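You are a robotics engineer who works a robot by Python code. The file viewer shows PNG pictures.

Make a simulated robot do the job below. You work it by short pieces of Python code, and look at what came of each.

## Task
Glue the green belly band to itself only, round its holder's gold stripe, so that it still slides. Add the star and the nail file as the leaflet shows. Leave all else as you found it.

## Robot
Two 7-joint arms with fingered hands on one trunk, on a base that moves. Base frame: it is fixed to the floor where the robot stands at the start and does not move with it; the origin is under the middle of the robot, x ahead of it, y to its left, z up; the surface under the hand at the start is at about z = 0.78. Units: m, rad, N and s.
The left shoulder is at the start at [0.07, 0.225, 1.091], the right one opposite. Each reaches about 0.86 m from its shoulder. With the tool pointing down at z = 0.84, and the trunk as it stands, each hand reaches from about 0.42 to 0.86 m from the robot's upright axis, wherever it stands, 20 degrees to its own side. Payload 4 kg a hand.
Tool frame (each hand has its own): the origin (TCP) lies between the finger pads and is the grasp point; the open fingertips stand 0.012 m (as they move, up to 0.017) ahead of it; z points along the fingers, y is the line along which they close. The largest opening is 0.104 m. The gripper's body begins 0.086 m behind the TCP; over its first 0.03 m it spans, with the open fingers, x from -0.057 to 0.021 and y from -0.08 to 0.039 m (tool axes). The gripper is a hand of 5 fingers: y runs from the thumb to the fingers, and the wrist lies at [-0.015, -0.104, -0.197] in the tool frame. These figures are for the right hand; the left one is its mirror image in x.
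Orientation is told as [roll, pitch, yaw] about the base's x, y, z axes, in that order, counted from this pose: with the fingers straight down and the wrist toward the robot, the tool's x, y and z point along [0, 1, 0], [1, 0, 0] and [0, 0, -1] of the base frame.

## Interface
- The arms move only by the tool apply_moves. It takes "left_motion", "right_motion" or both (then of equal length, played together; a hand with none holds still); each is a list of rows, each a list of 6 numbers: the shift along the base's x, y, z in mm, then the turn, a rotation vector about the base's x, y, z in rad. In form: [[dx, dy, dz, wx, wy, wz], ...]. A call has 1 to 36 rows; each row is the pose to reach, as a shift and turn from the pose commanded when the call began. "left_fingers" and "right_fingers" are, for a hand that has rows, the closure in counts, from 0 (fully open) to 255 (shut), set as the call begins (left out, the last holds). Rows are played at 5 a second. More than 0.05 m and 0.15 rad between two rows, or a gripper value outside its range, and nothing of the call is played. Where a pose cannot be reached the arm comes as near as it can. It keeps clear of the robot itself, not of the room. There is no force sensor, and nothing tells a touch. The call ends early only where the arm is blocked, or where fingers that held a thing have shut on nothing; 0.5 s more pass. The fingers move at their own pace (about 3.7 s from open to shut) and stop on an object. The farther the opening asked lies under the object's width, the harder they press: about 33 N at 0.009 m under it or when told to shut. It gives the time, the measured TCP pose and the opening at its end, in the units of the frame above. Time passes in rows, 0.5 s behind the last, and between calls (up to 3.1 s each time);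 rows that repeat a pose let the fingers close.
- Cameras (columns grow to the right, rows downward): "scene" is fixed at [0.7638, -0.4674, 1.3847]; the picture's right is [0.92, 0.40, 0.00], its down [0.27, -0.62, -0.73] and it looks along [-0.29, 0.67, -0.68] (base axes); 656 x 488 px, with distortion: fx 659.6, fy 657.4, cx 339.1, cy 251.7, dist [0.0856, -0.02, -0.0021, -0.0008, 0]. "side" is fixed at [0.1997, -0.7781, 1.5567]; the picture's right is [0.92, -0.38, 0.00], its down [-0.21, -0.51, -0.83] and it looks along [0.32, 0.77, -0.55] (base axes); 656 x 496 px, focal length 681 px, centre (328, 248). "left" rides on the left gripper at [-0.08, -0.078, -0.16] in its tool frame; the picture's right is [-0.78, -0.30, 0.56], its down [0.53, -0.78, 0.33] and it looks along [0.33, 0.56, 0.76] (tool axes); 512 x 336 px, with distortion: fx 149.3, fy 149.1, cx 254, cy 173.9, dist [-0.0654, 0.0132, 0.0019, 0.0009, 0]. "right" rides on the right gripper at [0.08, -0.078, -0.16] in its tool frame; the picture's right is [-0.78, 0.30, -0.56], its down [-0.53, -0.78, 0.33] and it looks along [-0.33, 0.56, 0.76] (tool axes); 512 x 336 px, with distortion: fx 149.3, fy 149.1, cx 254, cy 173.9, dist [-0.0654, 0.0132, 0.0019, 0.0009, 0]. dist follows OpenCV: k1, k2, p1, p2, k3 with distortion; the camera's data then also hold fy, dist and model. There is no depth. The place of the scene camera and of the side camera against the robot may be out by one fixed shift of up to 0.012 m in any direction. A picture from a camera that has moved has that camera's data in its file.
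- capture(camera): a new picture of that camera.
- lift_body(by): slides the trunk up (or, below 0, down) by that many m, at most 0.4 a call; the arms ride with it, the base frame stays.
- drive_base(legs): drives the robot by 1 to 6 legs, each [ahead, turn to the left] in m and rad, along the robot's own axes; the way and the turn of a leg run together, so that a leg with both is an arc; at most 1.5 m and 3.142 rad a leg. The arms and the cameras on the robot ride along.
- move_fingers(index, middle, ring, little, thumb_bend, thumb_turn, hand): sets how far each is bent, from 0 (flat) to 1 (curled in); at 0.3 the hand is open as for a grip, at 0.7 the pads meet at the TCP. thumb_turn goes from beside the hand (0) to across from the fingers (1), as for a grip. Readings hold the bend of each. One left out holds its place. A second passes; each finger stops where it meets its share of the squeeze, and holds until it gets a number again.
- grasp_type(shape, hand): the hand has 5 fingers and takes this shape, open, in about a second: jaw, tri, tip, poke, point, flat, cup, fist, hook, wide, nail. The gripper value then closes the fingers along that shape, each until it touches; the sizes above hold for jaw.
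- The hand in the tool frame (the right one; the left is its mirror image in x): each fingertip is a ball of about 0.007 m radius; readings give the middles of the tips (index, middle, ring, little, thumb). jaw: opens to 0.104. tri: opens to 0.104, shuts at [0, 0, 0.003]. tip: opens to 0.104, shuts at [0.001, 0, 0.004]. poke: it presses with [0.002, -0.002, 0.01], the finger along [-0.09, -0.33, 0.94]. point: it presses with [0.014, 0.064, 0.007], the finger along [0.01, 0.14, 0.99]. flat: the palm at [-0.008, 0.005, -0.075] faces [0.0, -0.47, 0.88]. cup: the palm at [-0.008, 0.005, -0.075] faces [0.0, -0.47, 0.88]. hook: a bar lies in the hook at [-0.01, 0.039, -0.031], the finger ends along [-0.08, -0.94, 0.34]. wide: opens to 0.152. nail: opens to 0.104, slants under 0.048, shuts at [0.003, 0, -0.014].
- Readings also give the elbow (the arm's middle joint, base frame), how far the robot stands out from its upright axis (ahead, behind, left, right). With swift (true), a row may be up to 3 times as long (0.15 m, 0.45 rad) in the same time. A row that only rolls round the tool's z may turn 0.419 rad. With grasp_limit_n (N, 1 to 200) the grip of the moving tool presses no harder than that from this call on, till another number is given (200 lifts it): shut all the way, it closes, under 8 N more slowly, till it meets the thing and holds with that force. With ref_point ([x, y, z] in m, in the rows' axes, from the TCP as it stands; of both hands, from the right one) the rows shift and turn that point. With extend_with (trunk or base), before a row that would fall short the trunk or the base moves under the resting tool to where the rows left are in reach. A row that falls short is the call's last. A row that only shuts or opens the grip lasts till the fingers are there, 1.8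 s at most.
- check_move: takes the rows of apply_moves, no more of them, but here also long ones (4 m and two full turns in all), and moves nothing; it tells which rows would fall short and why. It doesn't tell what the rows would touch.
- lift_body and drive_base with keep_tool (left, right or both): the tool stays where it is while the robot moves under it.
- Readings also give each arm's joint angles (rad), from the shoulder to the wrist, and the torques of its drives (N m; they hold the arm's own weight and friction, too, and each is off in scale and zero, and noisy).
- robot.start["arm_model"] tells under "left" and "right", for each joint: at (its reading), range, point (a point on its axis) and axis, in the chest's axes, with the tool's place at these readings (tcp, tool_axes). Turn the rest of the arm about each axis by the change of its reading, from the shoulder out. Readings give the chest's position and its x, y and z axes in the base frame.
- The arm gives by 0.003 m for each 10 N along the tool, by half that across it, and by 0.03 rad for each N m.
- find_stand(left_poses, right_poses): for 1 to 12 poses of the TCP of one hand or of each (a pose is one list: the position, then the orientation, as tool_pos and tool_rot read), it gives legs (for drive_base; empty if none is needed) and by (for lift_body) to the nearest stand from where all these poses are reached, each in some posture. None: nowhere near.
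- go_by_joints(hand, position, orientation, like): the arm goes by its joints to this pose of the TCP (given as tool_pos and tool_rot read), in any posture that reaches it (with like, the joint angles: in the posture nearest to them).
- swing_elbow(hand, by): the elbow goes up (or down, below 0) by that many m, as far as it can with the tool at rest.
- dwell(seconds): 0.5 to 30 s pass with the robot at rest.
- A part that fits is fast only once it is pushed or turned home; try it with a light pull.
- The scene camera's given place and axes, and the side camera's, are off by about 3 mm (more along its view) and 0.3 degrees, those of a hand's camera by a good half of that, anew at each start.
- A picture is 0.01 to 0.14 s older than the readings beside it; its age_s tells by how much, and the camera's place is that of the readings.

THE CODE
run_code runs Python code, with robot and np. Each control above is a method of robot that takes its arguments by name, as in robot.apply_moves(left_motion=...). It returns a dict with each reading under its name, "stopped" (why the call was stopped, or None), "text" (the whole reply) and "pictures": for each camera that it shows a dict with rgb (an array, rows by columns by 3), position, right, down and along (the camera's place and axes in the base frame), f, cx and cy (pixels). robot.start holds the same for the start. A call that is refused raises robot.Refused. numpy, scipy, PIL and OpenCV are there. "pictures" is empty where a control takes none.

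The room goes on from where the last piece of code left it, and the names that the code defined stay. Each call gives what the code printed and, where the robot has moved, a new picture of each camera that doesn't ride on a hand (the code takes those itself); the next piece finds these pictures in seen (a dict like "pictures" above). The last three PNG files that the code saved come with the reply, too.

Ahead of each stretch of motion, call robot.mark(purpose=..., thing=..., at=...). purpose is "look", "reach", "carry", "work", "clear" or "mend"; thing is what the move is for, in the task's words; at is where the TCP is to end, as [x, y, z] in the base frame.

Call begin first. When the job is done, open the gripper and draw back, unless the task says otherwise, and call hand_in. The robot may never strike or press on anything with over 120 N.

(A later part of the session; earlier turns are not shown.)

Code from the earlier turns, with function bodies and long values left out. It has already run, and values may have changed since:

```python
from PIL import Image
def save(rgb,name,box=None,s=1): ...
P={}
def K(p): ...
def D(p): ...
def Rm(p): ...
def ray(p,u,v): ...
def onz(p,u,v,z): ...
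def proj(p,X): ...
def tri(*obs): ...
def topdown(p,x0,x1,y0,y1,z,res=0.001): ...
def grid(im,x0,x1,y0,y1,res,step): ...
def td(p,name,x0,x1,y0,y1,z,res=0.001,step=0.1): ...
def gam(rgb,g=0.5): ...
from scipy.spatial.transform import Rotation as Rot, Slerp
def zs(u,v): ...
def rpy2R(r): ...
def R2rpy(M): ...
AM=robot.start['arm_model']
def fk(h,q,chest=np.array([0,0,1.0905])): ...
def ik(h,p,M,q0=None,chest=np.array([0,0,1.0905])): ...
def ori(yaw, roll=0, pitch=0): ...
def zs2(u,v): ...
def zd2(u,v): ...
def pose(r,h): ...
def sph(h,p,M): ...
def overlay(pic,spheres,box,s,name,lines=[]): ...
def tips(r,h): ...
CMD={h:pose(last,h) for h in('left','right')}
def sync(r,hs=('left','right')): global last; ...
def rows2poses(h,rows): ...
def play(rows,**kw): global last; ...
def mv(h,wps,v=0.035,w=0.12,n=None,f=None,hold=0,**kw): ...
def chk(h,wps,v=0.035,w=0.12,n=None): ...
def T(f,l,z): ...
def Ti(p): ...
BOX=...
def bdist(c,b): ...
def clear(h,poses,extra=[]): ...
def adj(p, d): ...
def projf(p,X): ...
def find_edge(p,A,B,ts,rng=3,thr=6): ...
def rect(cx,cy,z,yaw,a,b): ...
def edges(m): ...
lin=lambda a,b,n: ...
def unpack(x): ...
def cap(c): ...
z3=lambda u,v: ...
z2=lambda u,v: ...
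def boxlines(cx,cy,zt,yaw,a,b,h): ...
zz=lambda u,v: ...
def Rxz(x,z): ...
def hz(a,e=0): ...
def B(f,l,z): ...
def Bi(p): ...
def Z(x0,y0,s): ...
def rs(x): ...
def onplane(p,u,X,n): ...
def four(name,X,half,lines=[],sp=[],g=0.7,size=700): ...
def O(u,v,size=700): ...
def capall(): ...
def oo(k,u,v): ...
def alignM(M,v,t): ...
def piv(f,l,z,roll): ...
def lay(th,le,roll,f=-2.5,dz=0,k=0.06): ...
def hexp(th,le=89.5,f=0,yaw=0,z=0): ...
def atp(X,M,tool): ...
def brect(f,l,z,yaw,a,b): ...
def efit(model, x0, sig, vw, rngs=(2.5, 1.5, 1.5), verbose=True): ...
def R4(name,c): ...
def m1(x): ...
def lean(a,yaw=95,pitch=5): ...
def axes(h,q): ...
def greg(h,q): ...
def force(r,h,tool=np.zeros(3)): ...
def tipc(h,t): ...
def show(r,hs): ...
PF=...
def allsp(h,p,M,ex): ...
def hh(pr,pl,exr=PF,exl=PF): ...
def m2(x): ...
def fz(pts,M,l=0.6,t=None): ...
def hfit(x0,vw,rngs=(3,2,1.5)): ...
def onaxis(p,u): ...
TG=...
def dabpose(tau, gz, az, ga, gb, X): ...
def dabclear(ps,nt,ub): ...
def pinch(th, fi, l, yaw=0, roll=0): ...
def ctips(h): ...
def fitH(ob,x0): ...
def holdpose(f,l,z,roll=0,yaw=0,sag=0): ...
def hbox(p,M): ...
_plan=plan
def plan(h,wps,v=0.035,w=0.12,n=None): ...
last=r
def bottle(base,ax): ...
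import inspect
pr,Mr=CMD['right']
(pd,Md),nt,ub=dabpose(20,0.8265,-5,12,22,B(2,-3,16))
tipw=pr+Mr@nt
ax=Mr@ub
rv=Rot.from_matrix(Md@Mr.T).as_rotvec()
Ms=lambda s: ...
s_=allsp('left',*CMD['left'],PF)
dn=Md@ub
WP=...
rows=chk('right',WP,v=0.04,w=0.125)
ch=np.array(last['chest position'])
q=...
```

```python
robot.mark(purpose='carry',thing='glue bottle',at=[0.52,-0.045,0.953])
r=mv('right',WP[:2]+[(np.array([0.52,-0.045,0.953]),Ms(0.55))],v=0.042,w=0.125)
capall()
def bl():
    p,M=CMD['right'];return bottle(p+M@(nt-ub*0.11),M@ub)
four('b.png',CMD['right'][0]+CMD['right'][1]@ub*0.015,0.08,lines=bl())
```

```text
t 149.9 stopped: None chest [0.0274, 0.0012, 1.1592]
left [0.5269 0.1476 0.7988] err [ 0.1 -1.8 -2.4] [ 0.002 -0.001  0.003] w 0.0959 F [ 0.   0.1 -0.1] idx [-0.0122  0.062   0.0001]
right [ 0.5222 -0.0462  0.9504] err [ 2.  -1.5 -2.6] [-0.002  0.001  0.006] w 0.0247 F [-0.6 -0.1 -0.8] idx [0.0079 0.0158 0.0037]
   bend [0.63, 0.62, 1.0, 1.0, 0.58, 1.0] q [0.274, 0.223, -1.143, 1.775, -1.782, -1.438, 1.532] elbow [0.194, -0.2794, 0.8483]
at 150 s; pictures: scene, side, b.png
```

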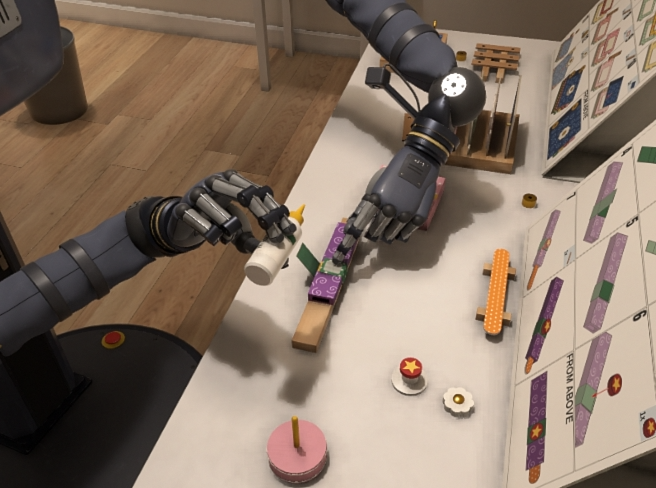

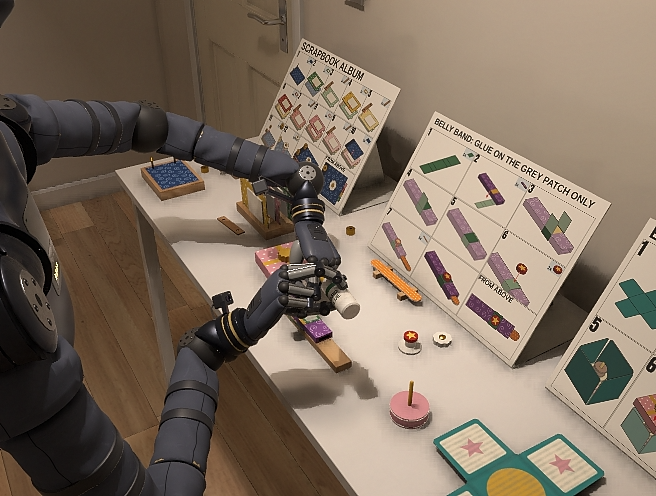

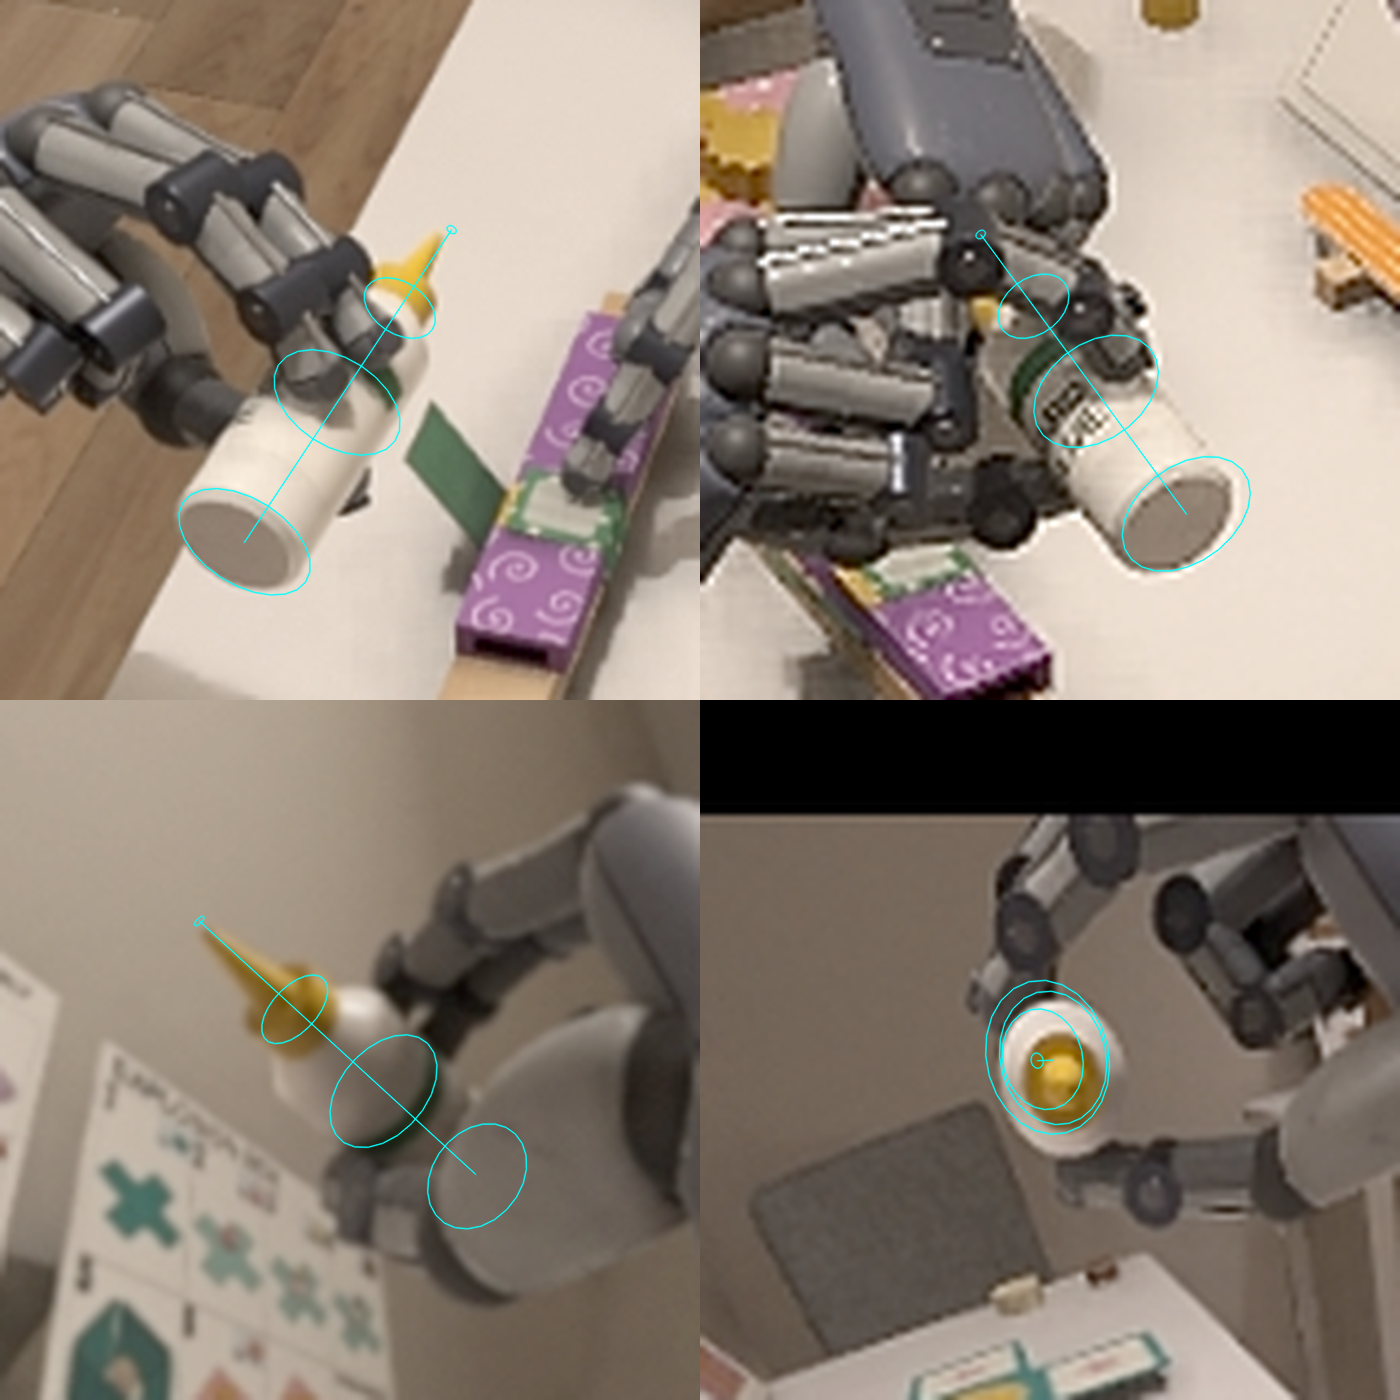

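```python
X,res=tri(O(438,232),O(203,928),O(1058,1069));print(X,res)
p,M=CMD['right'];nt2=M.T@(X-p);print(nt2,nt)
X2,res=tri(O(241,545),O(1178,523));print(X2,res,np.linalg.norm(X-X2));ub2=M.T@(X-X2);ub2/=np.linalg.norm(ub2);print(ub2,ub)
nt0,ub0=nt,ub
nt,ub=nt2,ub2
dp=lambda f,l,z,M=Md:(B(f,l,z)-M@nt,M)
WP2=[dp(-8,-22,85,Ms(0.8)),dp(0,-4,32)]
rows=chk('right',WP2,v=0.03,w=0.125)
q=np.array(last['right_joint angles'])
for i,ps in enumerate(rows2poses('right',rows)):
    q,e,pts=ik('right',*ps,q,ch)
    print(i,Bi(ps[0]+ps[1]@nt),dabclear(ps,nt,ub),q.round(2))
print(dabclear(dp(0,-3,15),nt,ub),Md@ub)
```

```text
[0.517  0.0193 0.9528] [8.901910153886943e-05, 0.00011402603758858919, 3.0460028103204327e-05]
[ 0.0602 -0.0026 -0.0226] [ 0.0612  0.     -0.0193]
[ 0.5229 -0.0897  0.9484] [0.00017975860679517313, 0.00017975860679526827] 0.10927040581765443
[ 0.9326  0.0022 -0.3609] [ 0.9397  0.     -0.342 ]
14 every row is in reach
right fingertips at the last pose, as now bent (base frame): [[0.543, 0.07, 0.883], [0.541, 0.066, 0.9], [0.469, 0.049, 0.904], [0.462, 0.045, 0.914], [0.538, 0.031, 0.879]]
0 [-11.5 -56.  154.4] (0.129, 0.082, 0.076) [ 0.28  0.23 -1.15  1.78 -1.78 -1.43  1.51]
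1 [-11.3 -51.9 147.9] (0.127, 0.078, 0.072) [ 0.28  0.24 -1.16  1.77 -1.79 -1.4   1.47]
2 [-10.9 -45.9 137.4] (0.117, 0.075, 0.059) [ 0.29  0.26 -1.18  1.77 -1.79 -1.35  1.41]
3 [-10.4 -39.8 126. ] (0.107, 0.074, 0.048) [ 0.3   0.28 -1.2   1.77 -1.79 -1.3   1.35]
4 [ -9.8 -34.3 114.5] (0.096, 0.076, 0.038) [ 0.31  0.3  -1.21  1.77 -1.78 -1.25  1.28]
5 [ -9.1 -29.2 103.1] (0.086, 0.077, 0.031) [ 0.32  0.32 -1.23  1.77 -1.77 -1.19  1.2 ]
6 [ -8.4 -24.6  91.8] (0.076, 0.071, 0.027) [ 0.33  0.33 -1.24  1.78 -1.75 -1.12  1.12]
7 [ -7.7 -20.5  80.9] (0.065, 0.065, 0.025) [ 0.34  0.34 -1.25  1.78 -1.73 -1.06  1.03]
8 [ -6.7 -16.6  70. ] (0.055, 0.058, 0.025) [ 0.35  0.35 -1.26  1.79 -1.69 -1.    0.94]
9 [ -5.3 -13.   59.3] (0.044, 0.051, 0.026) [ 0.37  0.36 -1.26  1.79 -1.64 -0.93  0.84]
10 [-3.6 -9.6 48.9] (0.033, 0.044, 0.026) [ 0.38  0.36 -1.27  1.79 -1.58 -0.87  0.72]
11 [-1.7 -6.6 39.7] (0.024, 0.037, 0.025) [ 0.39  0.35 -1.27  1.79 -1.51 -0.82  0.6 ]
12 [-0.5 -4.7 34.1] (0.018, 0.033, 0.025) [ 0.4   0.35 -1.27  1.79 -1.46 -0.78  0.52]
13 [-0. -4. 32.] (0.016, 0.031, 0.025) [ 0.41  0.35 -1.28  1.79 -1.44 -0.77  0.49]
(0.009, 0.017, 0.025) [-0.2651  0.3366 -0.9035]
at 150 s; pictures: scene, side
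```

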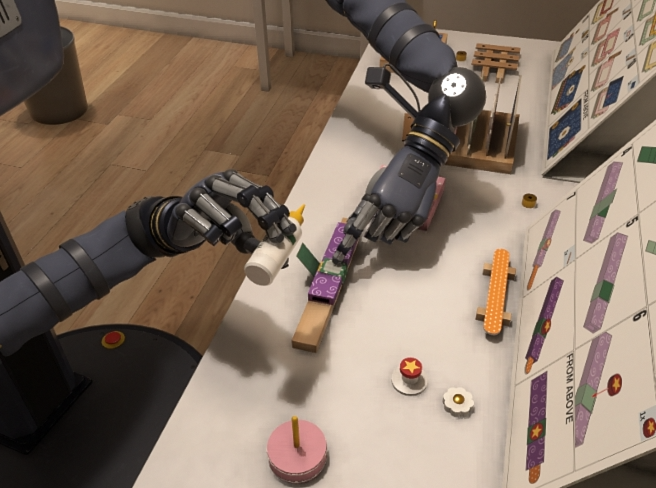

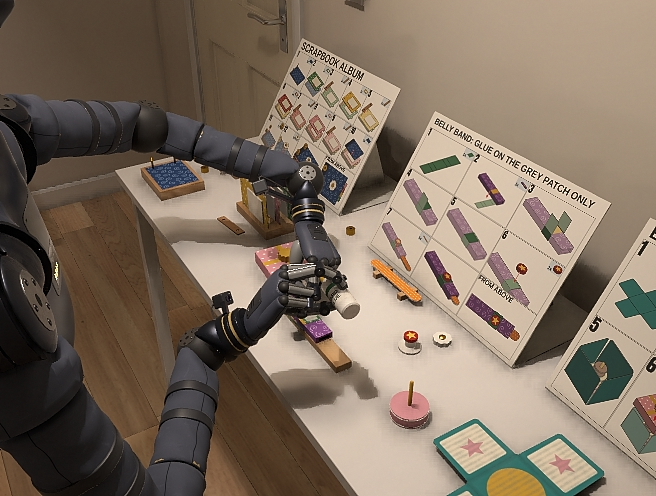

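```python
WP2=[dp(-3,-10,95,Ms(0.77)),dp(1,-3.5,25)]
rows=plan('right',WP2,v=0.03,w=0.125)
print(np.min([dabclear(ps,nt,ub) for ps in rows2poses('right',rows)],0))
robot.mark(purpose='carry',thing='glue bottle',at=WP2[-1][0].tolist())
r=play({'right':rows})
capall()
four('b.png',B(0,0,25),0.04,lines=[],sp=[(B(1,-3.5,25),0.001)])
```

```text
[0.012 0.025 0.02 ]
t 153.0 stopped: None chest [0.0274, 0.0014, 1.1594]
left [0.5269 0.1477 0.7988] err [ 0.1 -1.7 -2.4] [ 0.002 -0.001  0.003] w 0.0959 F [-0.1 -0.2 -0.1] idx [-0.0122  0.062   0.0001]
right [0.5384 0.0533 0.8781] err [ 0.1 -2.5 -1.9] [0.001 0.002 0.   ] w 0.0252 F [-0.1 -0.5 -0.8] idx [0.0093 0.0158 0.0035]
   bend [0.63, 0.62, 1.0, 1.0, 0.58, 1.0] q [0.389, 0.342, -1.269, 1.756, -1.487, -0.764, 0.529] elbow [0.2263, -0.3156, 0.8702]
at 153 s; pictures: scene, side, b.png
```

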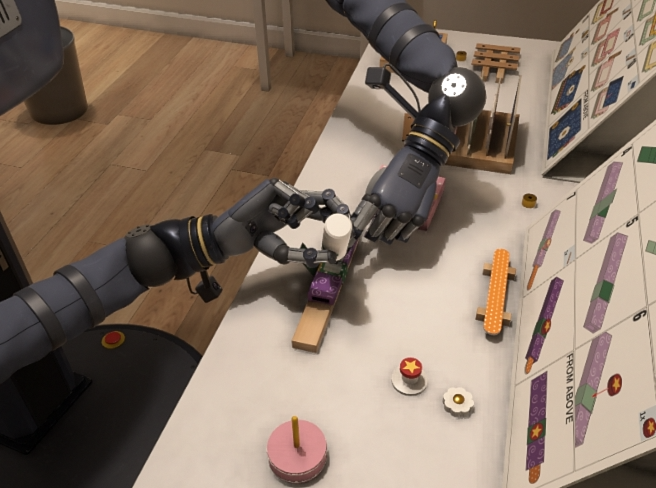

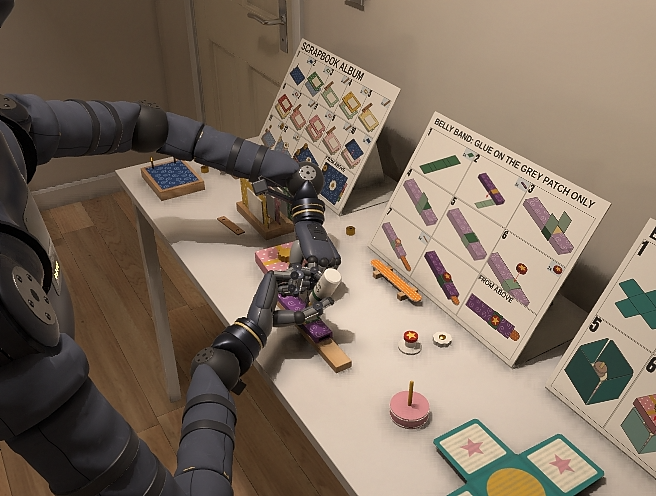

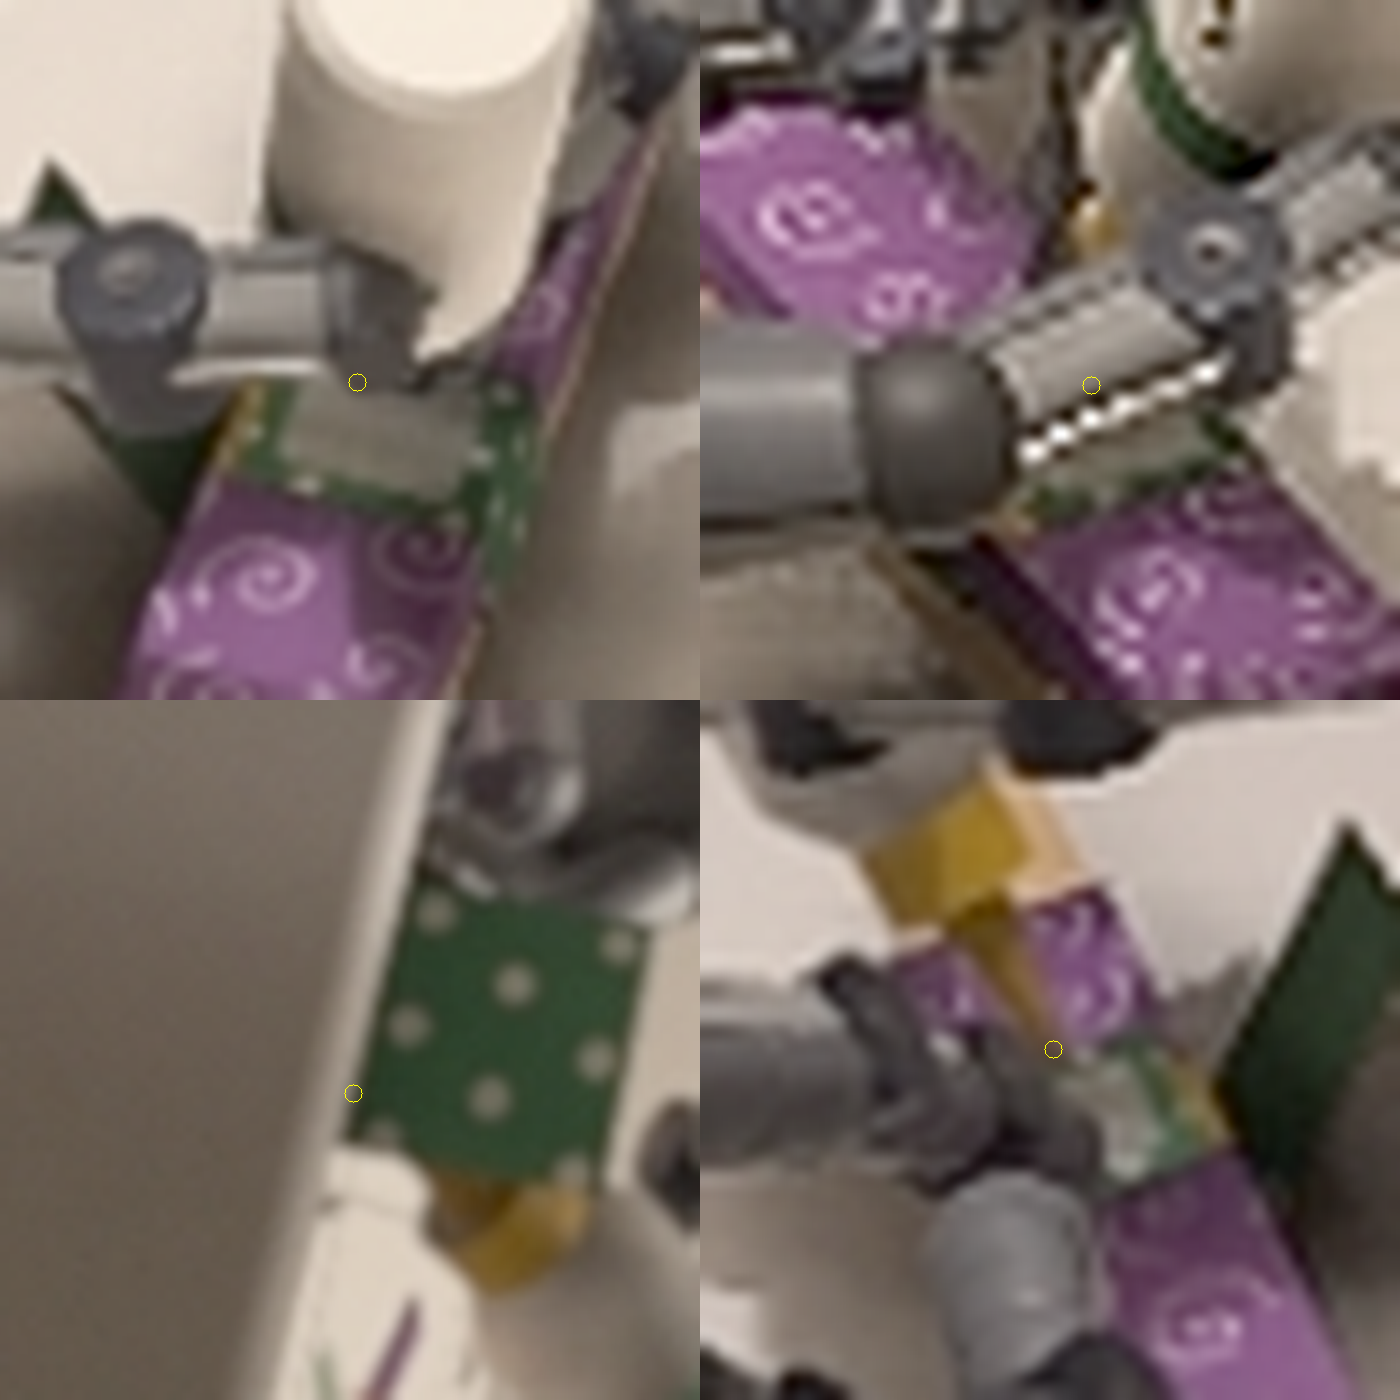

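```python
for uv in[(283,458),(450,500),(222,468),(478,527),(1130,1060),(1165,1150),(1158,1043),(1212,1160)]:
    print(uv,[Bi(onz(*O(*uv),B(0,0,z)[2])) for z in(14,16)])
def avg(cn,n=6):
    a=[cap(cn)['rgb'].astype('f4') for i in range(n)];P[cn]['rgb']=np.mean(a,0).round().astype('u1');return P[cn]
```

```text
(283, 458) [array([-6.9, -6.8, 14. ]), array([-6.3, -8.7, 16. ])]
(450, 500) [array([13.2, -8.4, 14. ]), array([ 13.8, -10.4,  16. ])]
(222, 468) [array([-13.2, -10.2,  14. ]), array([-12.5, -12.1,  16. ])]
(478, 527) [array([ 17.4, -11.8,  14. ]), array([ 17.9, -13.7,  16. ])]
(1130, 1060) [array([ -7.8, -10.8,  14. ]), array([-7.6, -8.3, 16. ])]
(1165, 1150) [array([-7.4,  6.7, 14. ]), array([-7.1,  9. , 16. ])]
(1158, 1043) [array([-11.8, -12.2,  14. ]), array([-11.5,  -9.6,  16. ])]
(1212, 1160) [array([-11.8,  11. ,  14. ]), array([-11.5,  13.2,  16. ])]
at 153 s; pictures: none, as the robot has not moved
```

```python
base={c:avg(c)['rgb'].copy() for c in('scene','side','left')}
robot.mark(purpose='work',thing='glue on the grey patch of the belly band',at=dp(2.5,-2.5,16.5)[0].tolist())
r=mv('right',[dp(2.5,-2.5,16.5)],n=3)
for c in P: 
    if c in('scene','side','left','right'): avg(c)
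four('b.png',B(0,0,18),0.03,lines=[],sp=[(B(2.5,-2.5,16.5),0.001)],g=0.6)
```

```text
t 154.0 stopped: None chest [0.0275, 0.0013, 1.1594]
left [0.527  0.1477 0.7988] err [ 0.2 -1.7 -2.4] [ 0.002 -0.001  0.003] w 0.0959 F [-0.2 -0.2 -0. ] idx [-0.0122  0.062   0.0001]
right [0.5386 0.0564 0.8712] err [-0.8 -0.4 -0.3] [0.004 0.002 0.003] w 0.0252 F [ 0.3  0.1 -0.7] idx [0.009  0.0162 0.0034]
   bend [0.64, 0.62, 1.0, 1.0, 0.58, 1.0] q [0.391, 0.337, -1.276, 1.73, -1.513, -0.768, 0.565] elbow [0.2218, -0.316, 0.8663]
at 154 s; pictures: scene, side, b.png
```

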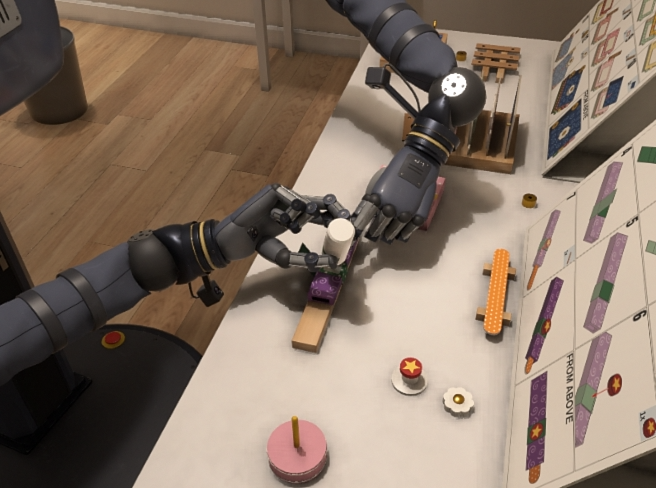

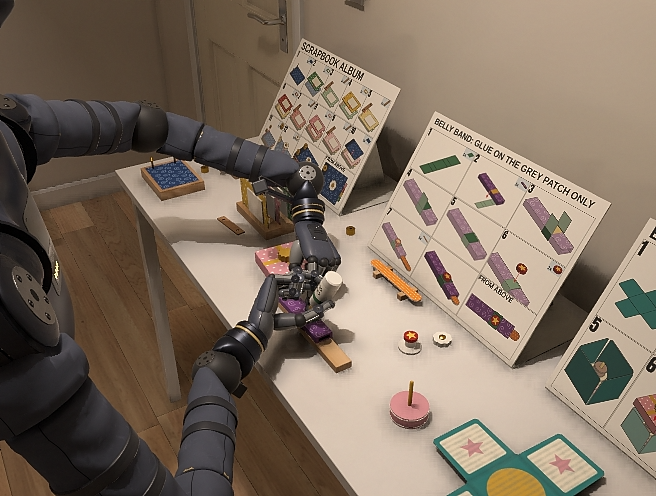

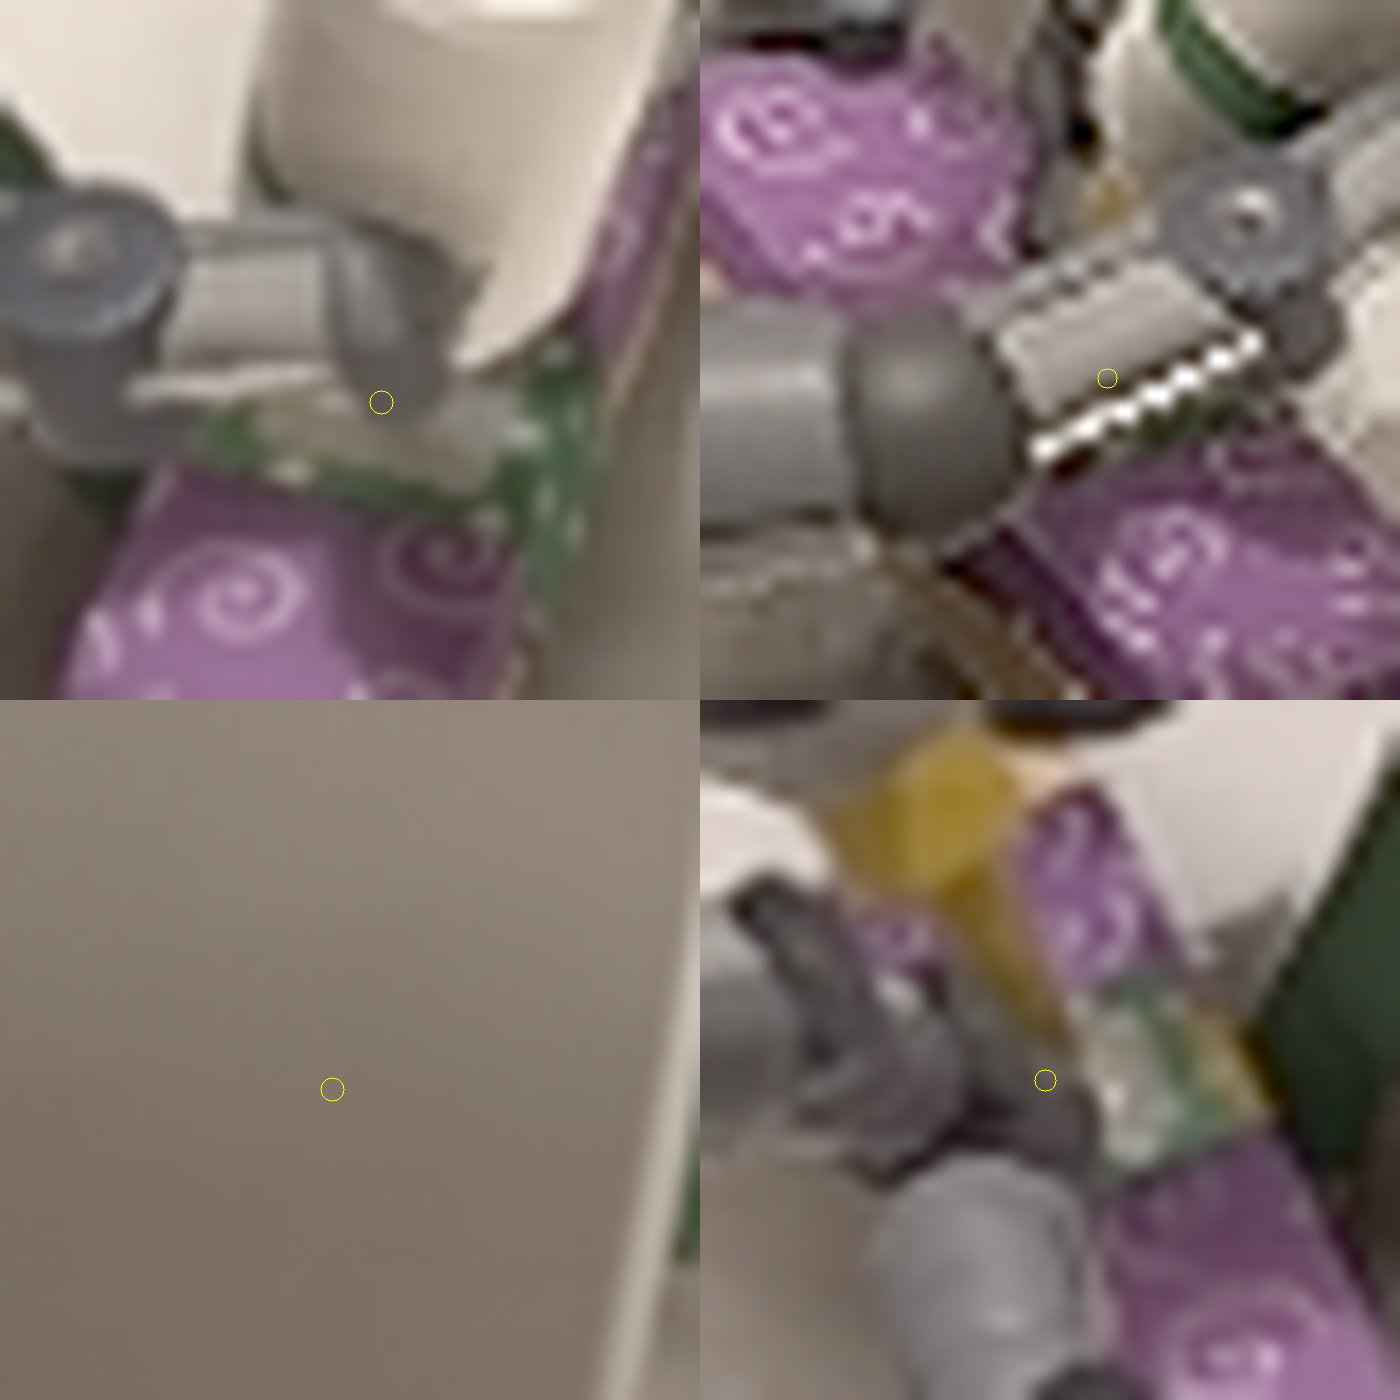

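```python
def cmpi(name,cn,imgs,X,hp,size=600,g=0.6):
    u=projf(P[cn],X)[0];bx=(int(u[0])-hp,int(u[1])-hp,int(u[0])+hp,int(u[1])+hp)
    Image.fromarray(np.concatenate([np.array(Image.fromarray(gam(a,g)).crop(bx).resize((size,size),Image.BICUBIC)) for a in imgs],1)).save(name)
cmpi('a.png','left',[base['left'],P['left']['rgb']],B(0,0,18),22)
cmpi('c.png','scene',[base['scene'],P['scene']['rgb']],B(0,0,18),22)
print(Bi(onz(*O(1112,1092),B(0,0,15.5)[2])));print(last['text'][-700:])
```

```text
[-2.7  0.9 15.5]
ight_bend: [0.64, 0.62, 1.0, 1.0, 0.58, 1.0]
right_fingertips: [[0.009, 0.0162, 0.0034], [-0.0093, 0.0167, 0.0032], [-0.0255, -0.0036, -0.0654], [-0.0367, -0.0044, -0.0714], [-0.0002, -0.0235, 0.0037]]
right_joint angles: [0.391, 0.337, -1.276, 1.73, -1.513, -0.768, 0.565]
right_joint torques: [8.01, -2.84, 4.1, 6.01, -0.86, -0.47, 0.05]
right_elbow: [0.2218, -0.316, 0.8663]
right joints allow a turn about the tool's z of: [1.396, -2.618]
trunk travel left (down, up): [-0.655, 0.285]
robot x, y, heading: [0.0287, 0.0021, -0.001]
stands out: [0.619, 0.27, 0.492, 0.382]
chest position: [0.0275, 0.0013, 1.1594]
chest axes: [[1.0, 0.0002, -0.0002], [-0.0002, 1.0, -0.0001], [0.0002, 0.0001, 1.0]]
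at 154 s; pictures: a.png, c.png
```

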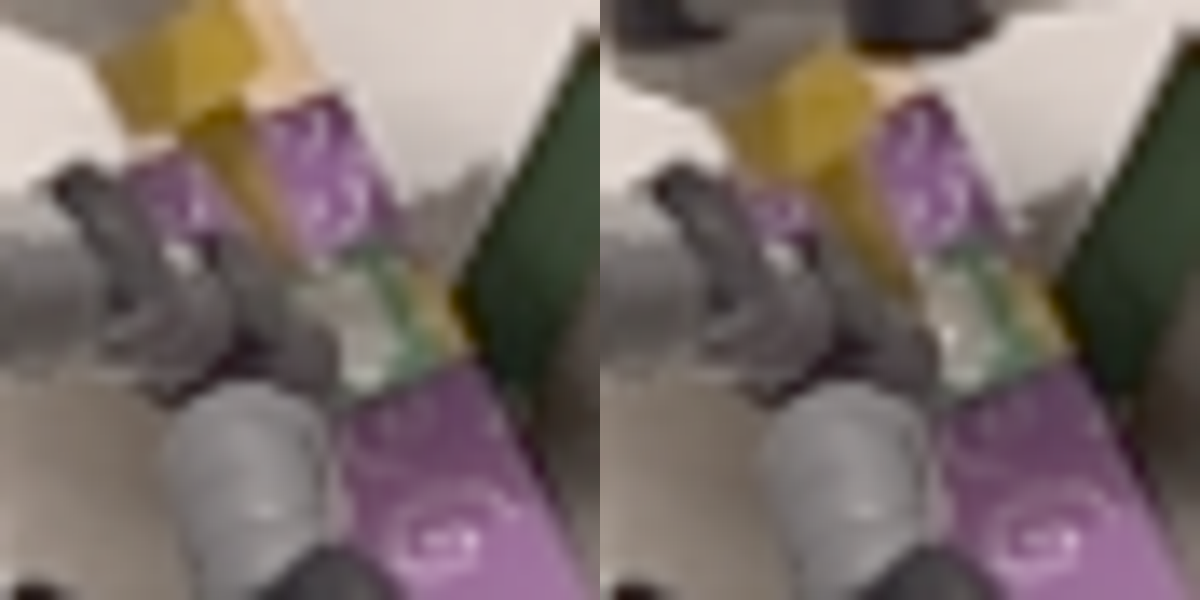

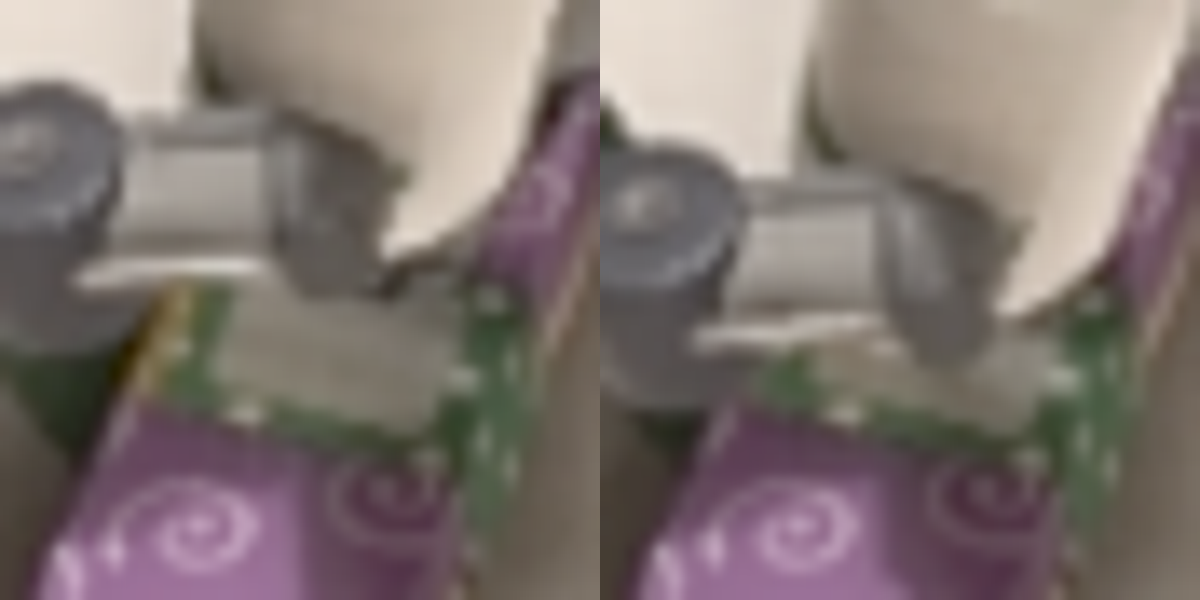

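```python
robot.mark(purpose='work',thing='glue on the grey patch of the belly band',at=dp(3,-3,38)[0].tolist())
r=mv('right',[dp(3,-3,38)],n=4)
for c in('scene','side','left','right'): avg(c)
four('b.png',B(0,0,18),0.03,lines=[],sp=[(B(3,-3,38),0.001)],g=0.6)
```

```text
t 155.1 stopped: None chest [0.0274, 0.0013, 1.1594]
left [0.5269 0.1477 0.7988] err [ 0.1 -1.7 -2.4] [ 0.002 -0.001  0.003] w 0.0959 F [-0.1 -0.1 -0.1] idx [-0.0122  0.062   0.0001]
right [0.5385 0.0549 0.8911] err [-1.6 -1.4 -1.9] [0.004 0.002 0.003] w 0.0252 F [ 0.2 -0.1 -0.7] idx [0.009  0.0162 0.0034]
   bend [0.64, 0.62, 1.0, 1.0, 0.58, 1.0] q [0.391, 0.342, -1.248, 1.796, -1.436, -0.749, 0.471] elbow [0.2248, -0.3166, 0.8675]
at 155 s; pictures: scene, side, b.png
```

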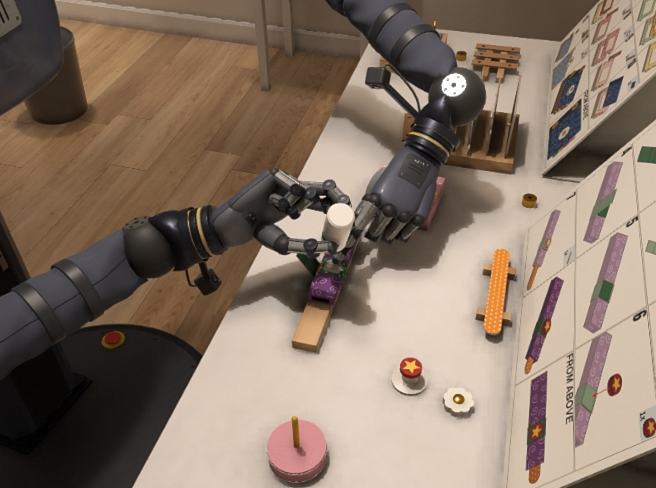

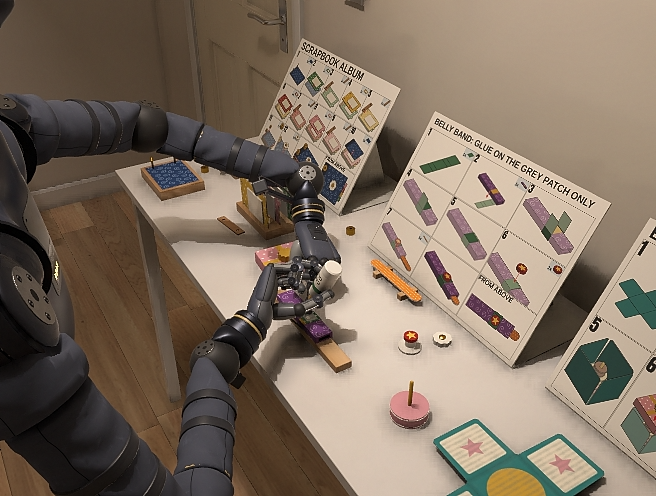

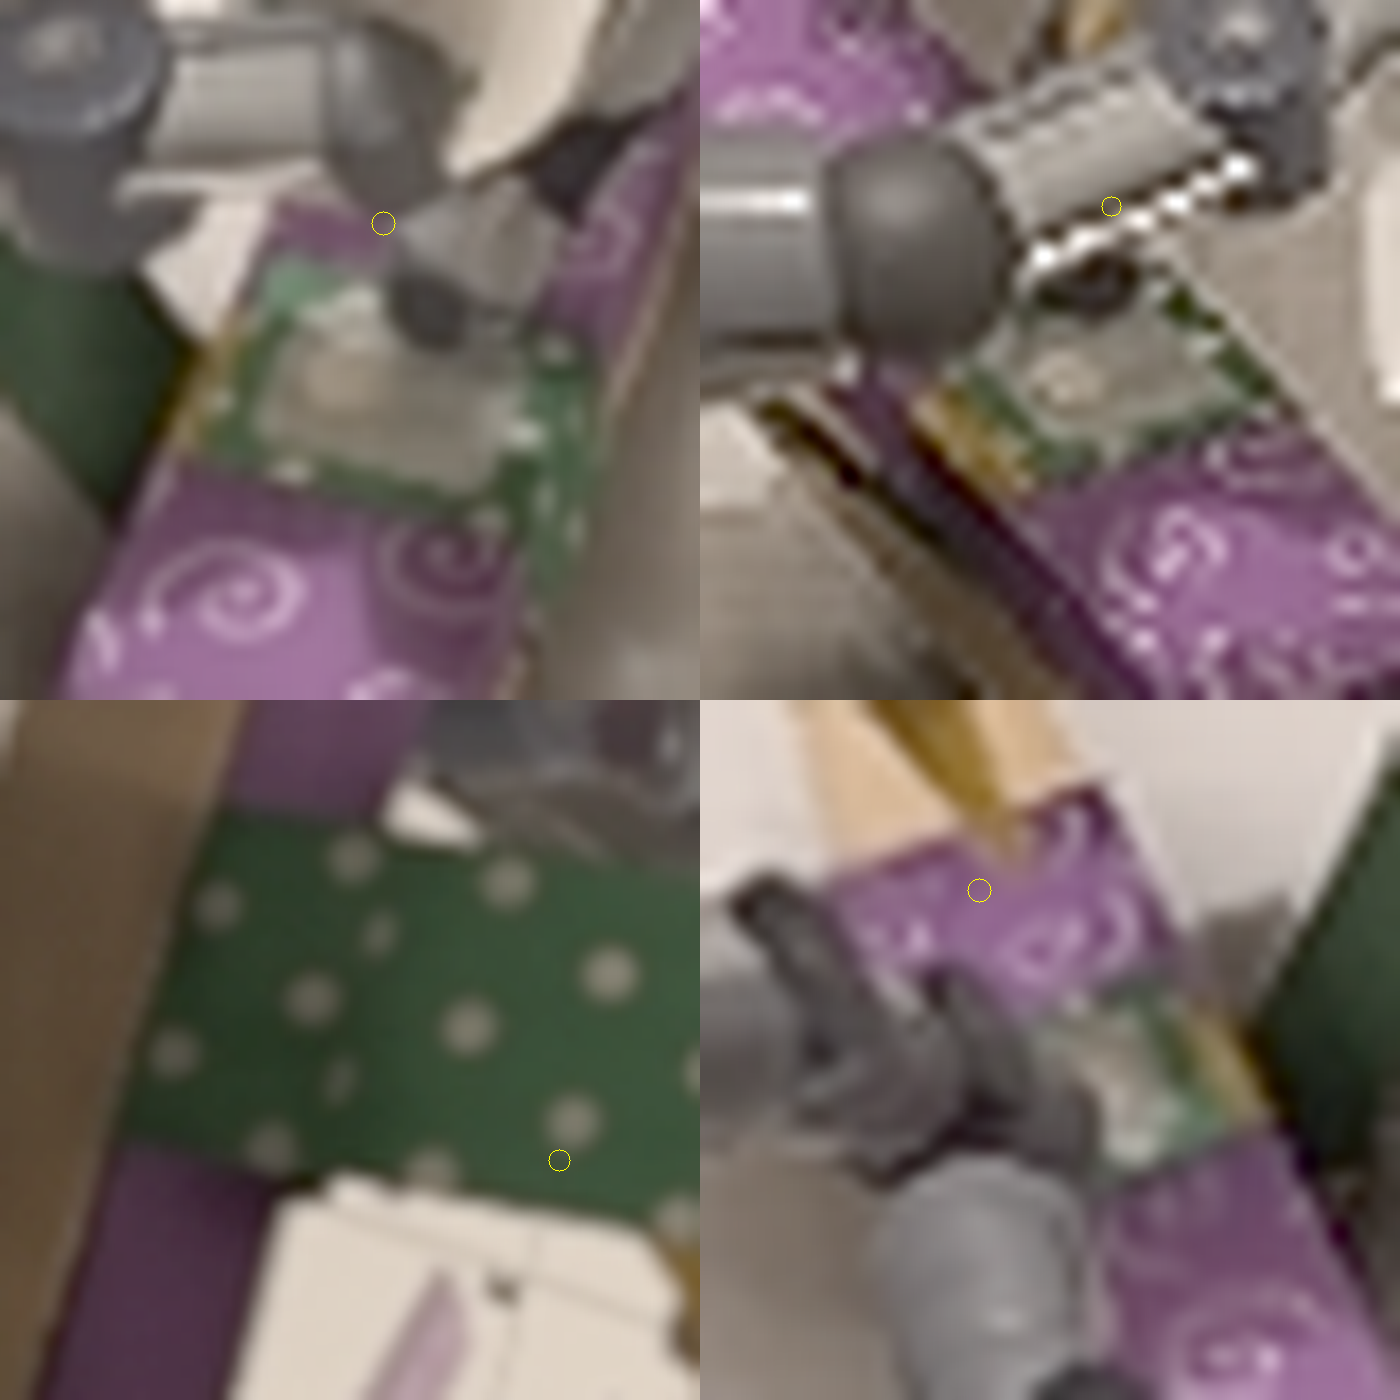

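```python
X,res=tri(O(338,385),O(1068,380));print(Bi(X),res,Bi(onz(*O(338,385),B(0,0,15.5)[2])))
robot.mark(purpose='work',thing='glue on the grey patch of the belly band',at=dp(10.5,-4,16.5)[0].tolist())
r=mv('right',[dp(10,-4,24),dp(10.5,-4,16.5)],n=5)
for c in('scene','side','left','right'): avg(c,3)
four('a.png',B(0,0,18),0.03,lines=[],g=0.6)
r=mv('right',[dp(8,-4,40)],n=4)
for c in('scene','side','left','right'): avg(c)
four('b.png',B(0,0,18),0.03,lines=[],g=0.6)
```

```text
[-1.4 -1.8 17.1] [0.00019505843085726785, 0.00019505843085724803] [-1.8 -0.5 15.5]
t 156.4 stopped: None chest [0.0274, 0.0013, 1.1594]
left [0.5269 0.1478 0.7988] err [ 0.1 -1.6 -2.4] [ 0.002 -0.001  0.003] w 0.0959 F [-0.1 -0.2 -0.3] idx [-0.0122  0.062   0.0001]
right [0.5487 0.0561 0.8702] err [ 1.2 -0.7 -1.3] [0.004 0.002 0.001] w 0.0252 F [-0.  -0.3 -0.9] idx [0.009  0.0162 0.0034]
   bend [0.64, 0.62, 1.0, 1.0, 0.58, 1.0] q [0.398, 0.328, -1.264, 1.707, -1.518, -0.754, 0.581] elbow [0.2247, -0.3124, 0.8699]
t 157.5 stopped: None chest [0.0274, 0.0013, 1.1595]
left [0.5269 0.1477 0.7988] err [ 0.1 -1.7 -2.4] [ 0.002 -0.001  0.003] w 0.0959 F [-0.1 -0.1  0.1] idx [-0.0122  0.062   0.0001]
right [0.5447 0.0548 0.893 ] err [-0.5 -1.4 -2. ] [0.004 0.002 0.003] w 0.0235 F [ 0.3  0.  -0.5] idx [0.0083 0.0161 0.0042]
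   bend [0.62, 0.62, 1.0, 1.0, 0.58, 1.0] q [0.408, 0.34, -1.253, 1.784, -1.426, -0.749, 0.48] elbow [0.2296, -0.3148, 0.8719]
at 158 s; pictures: scene, side, a.png, b.png
```

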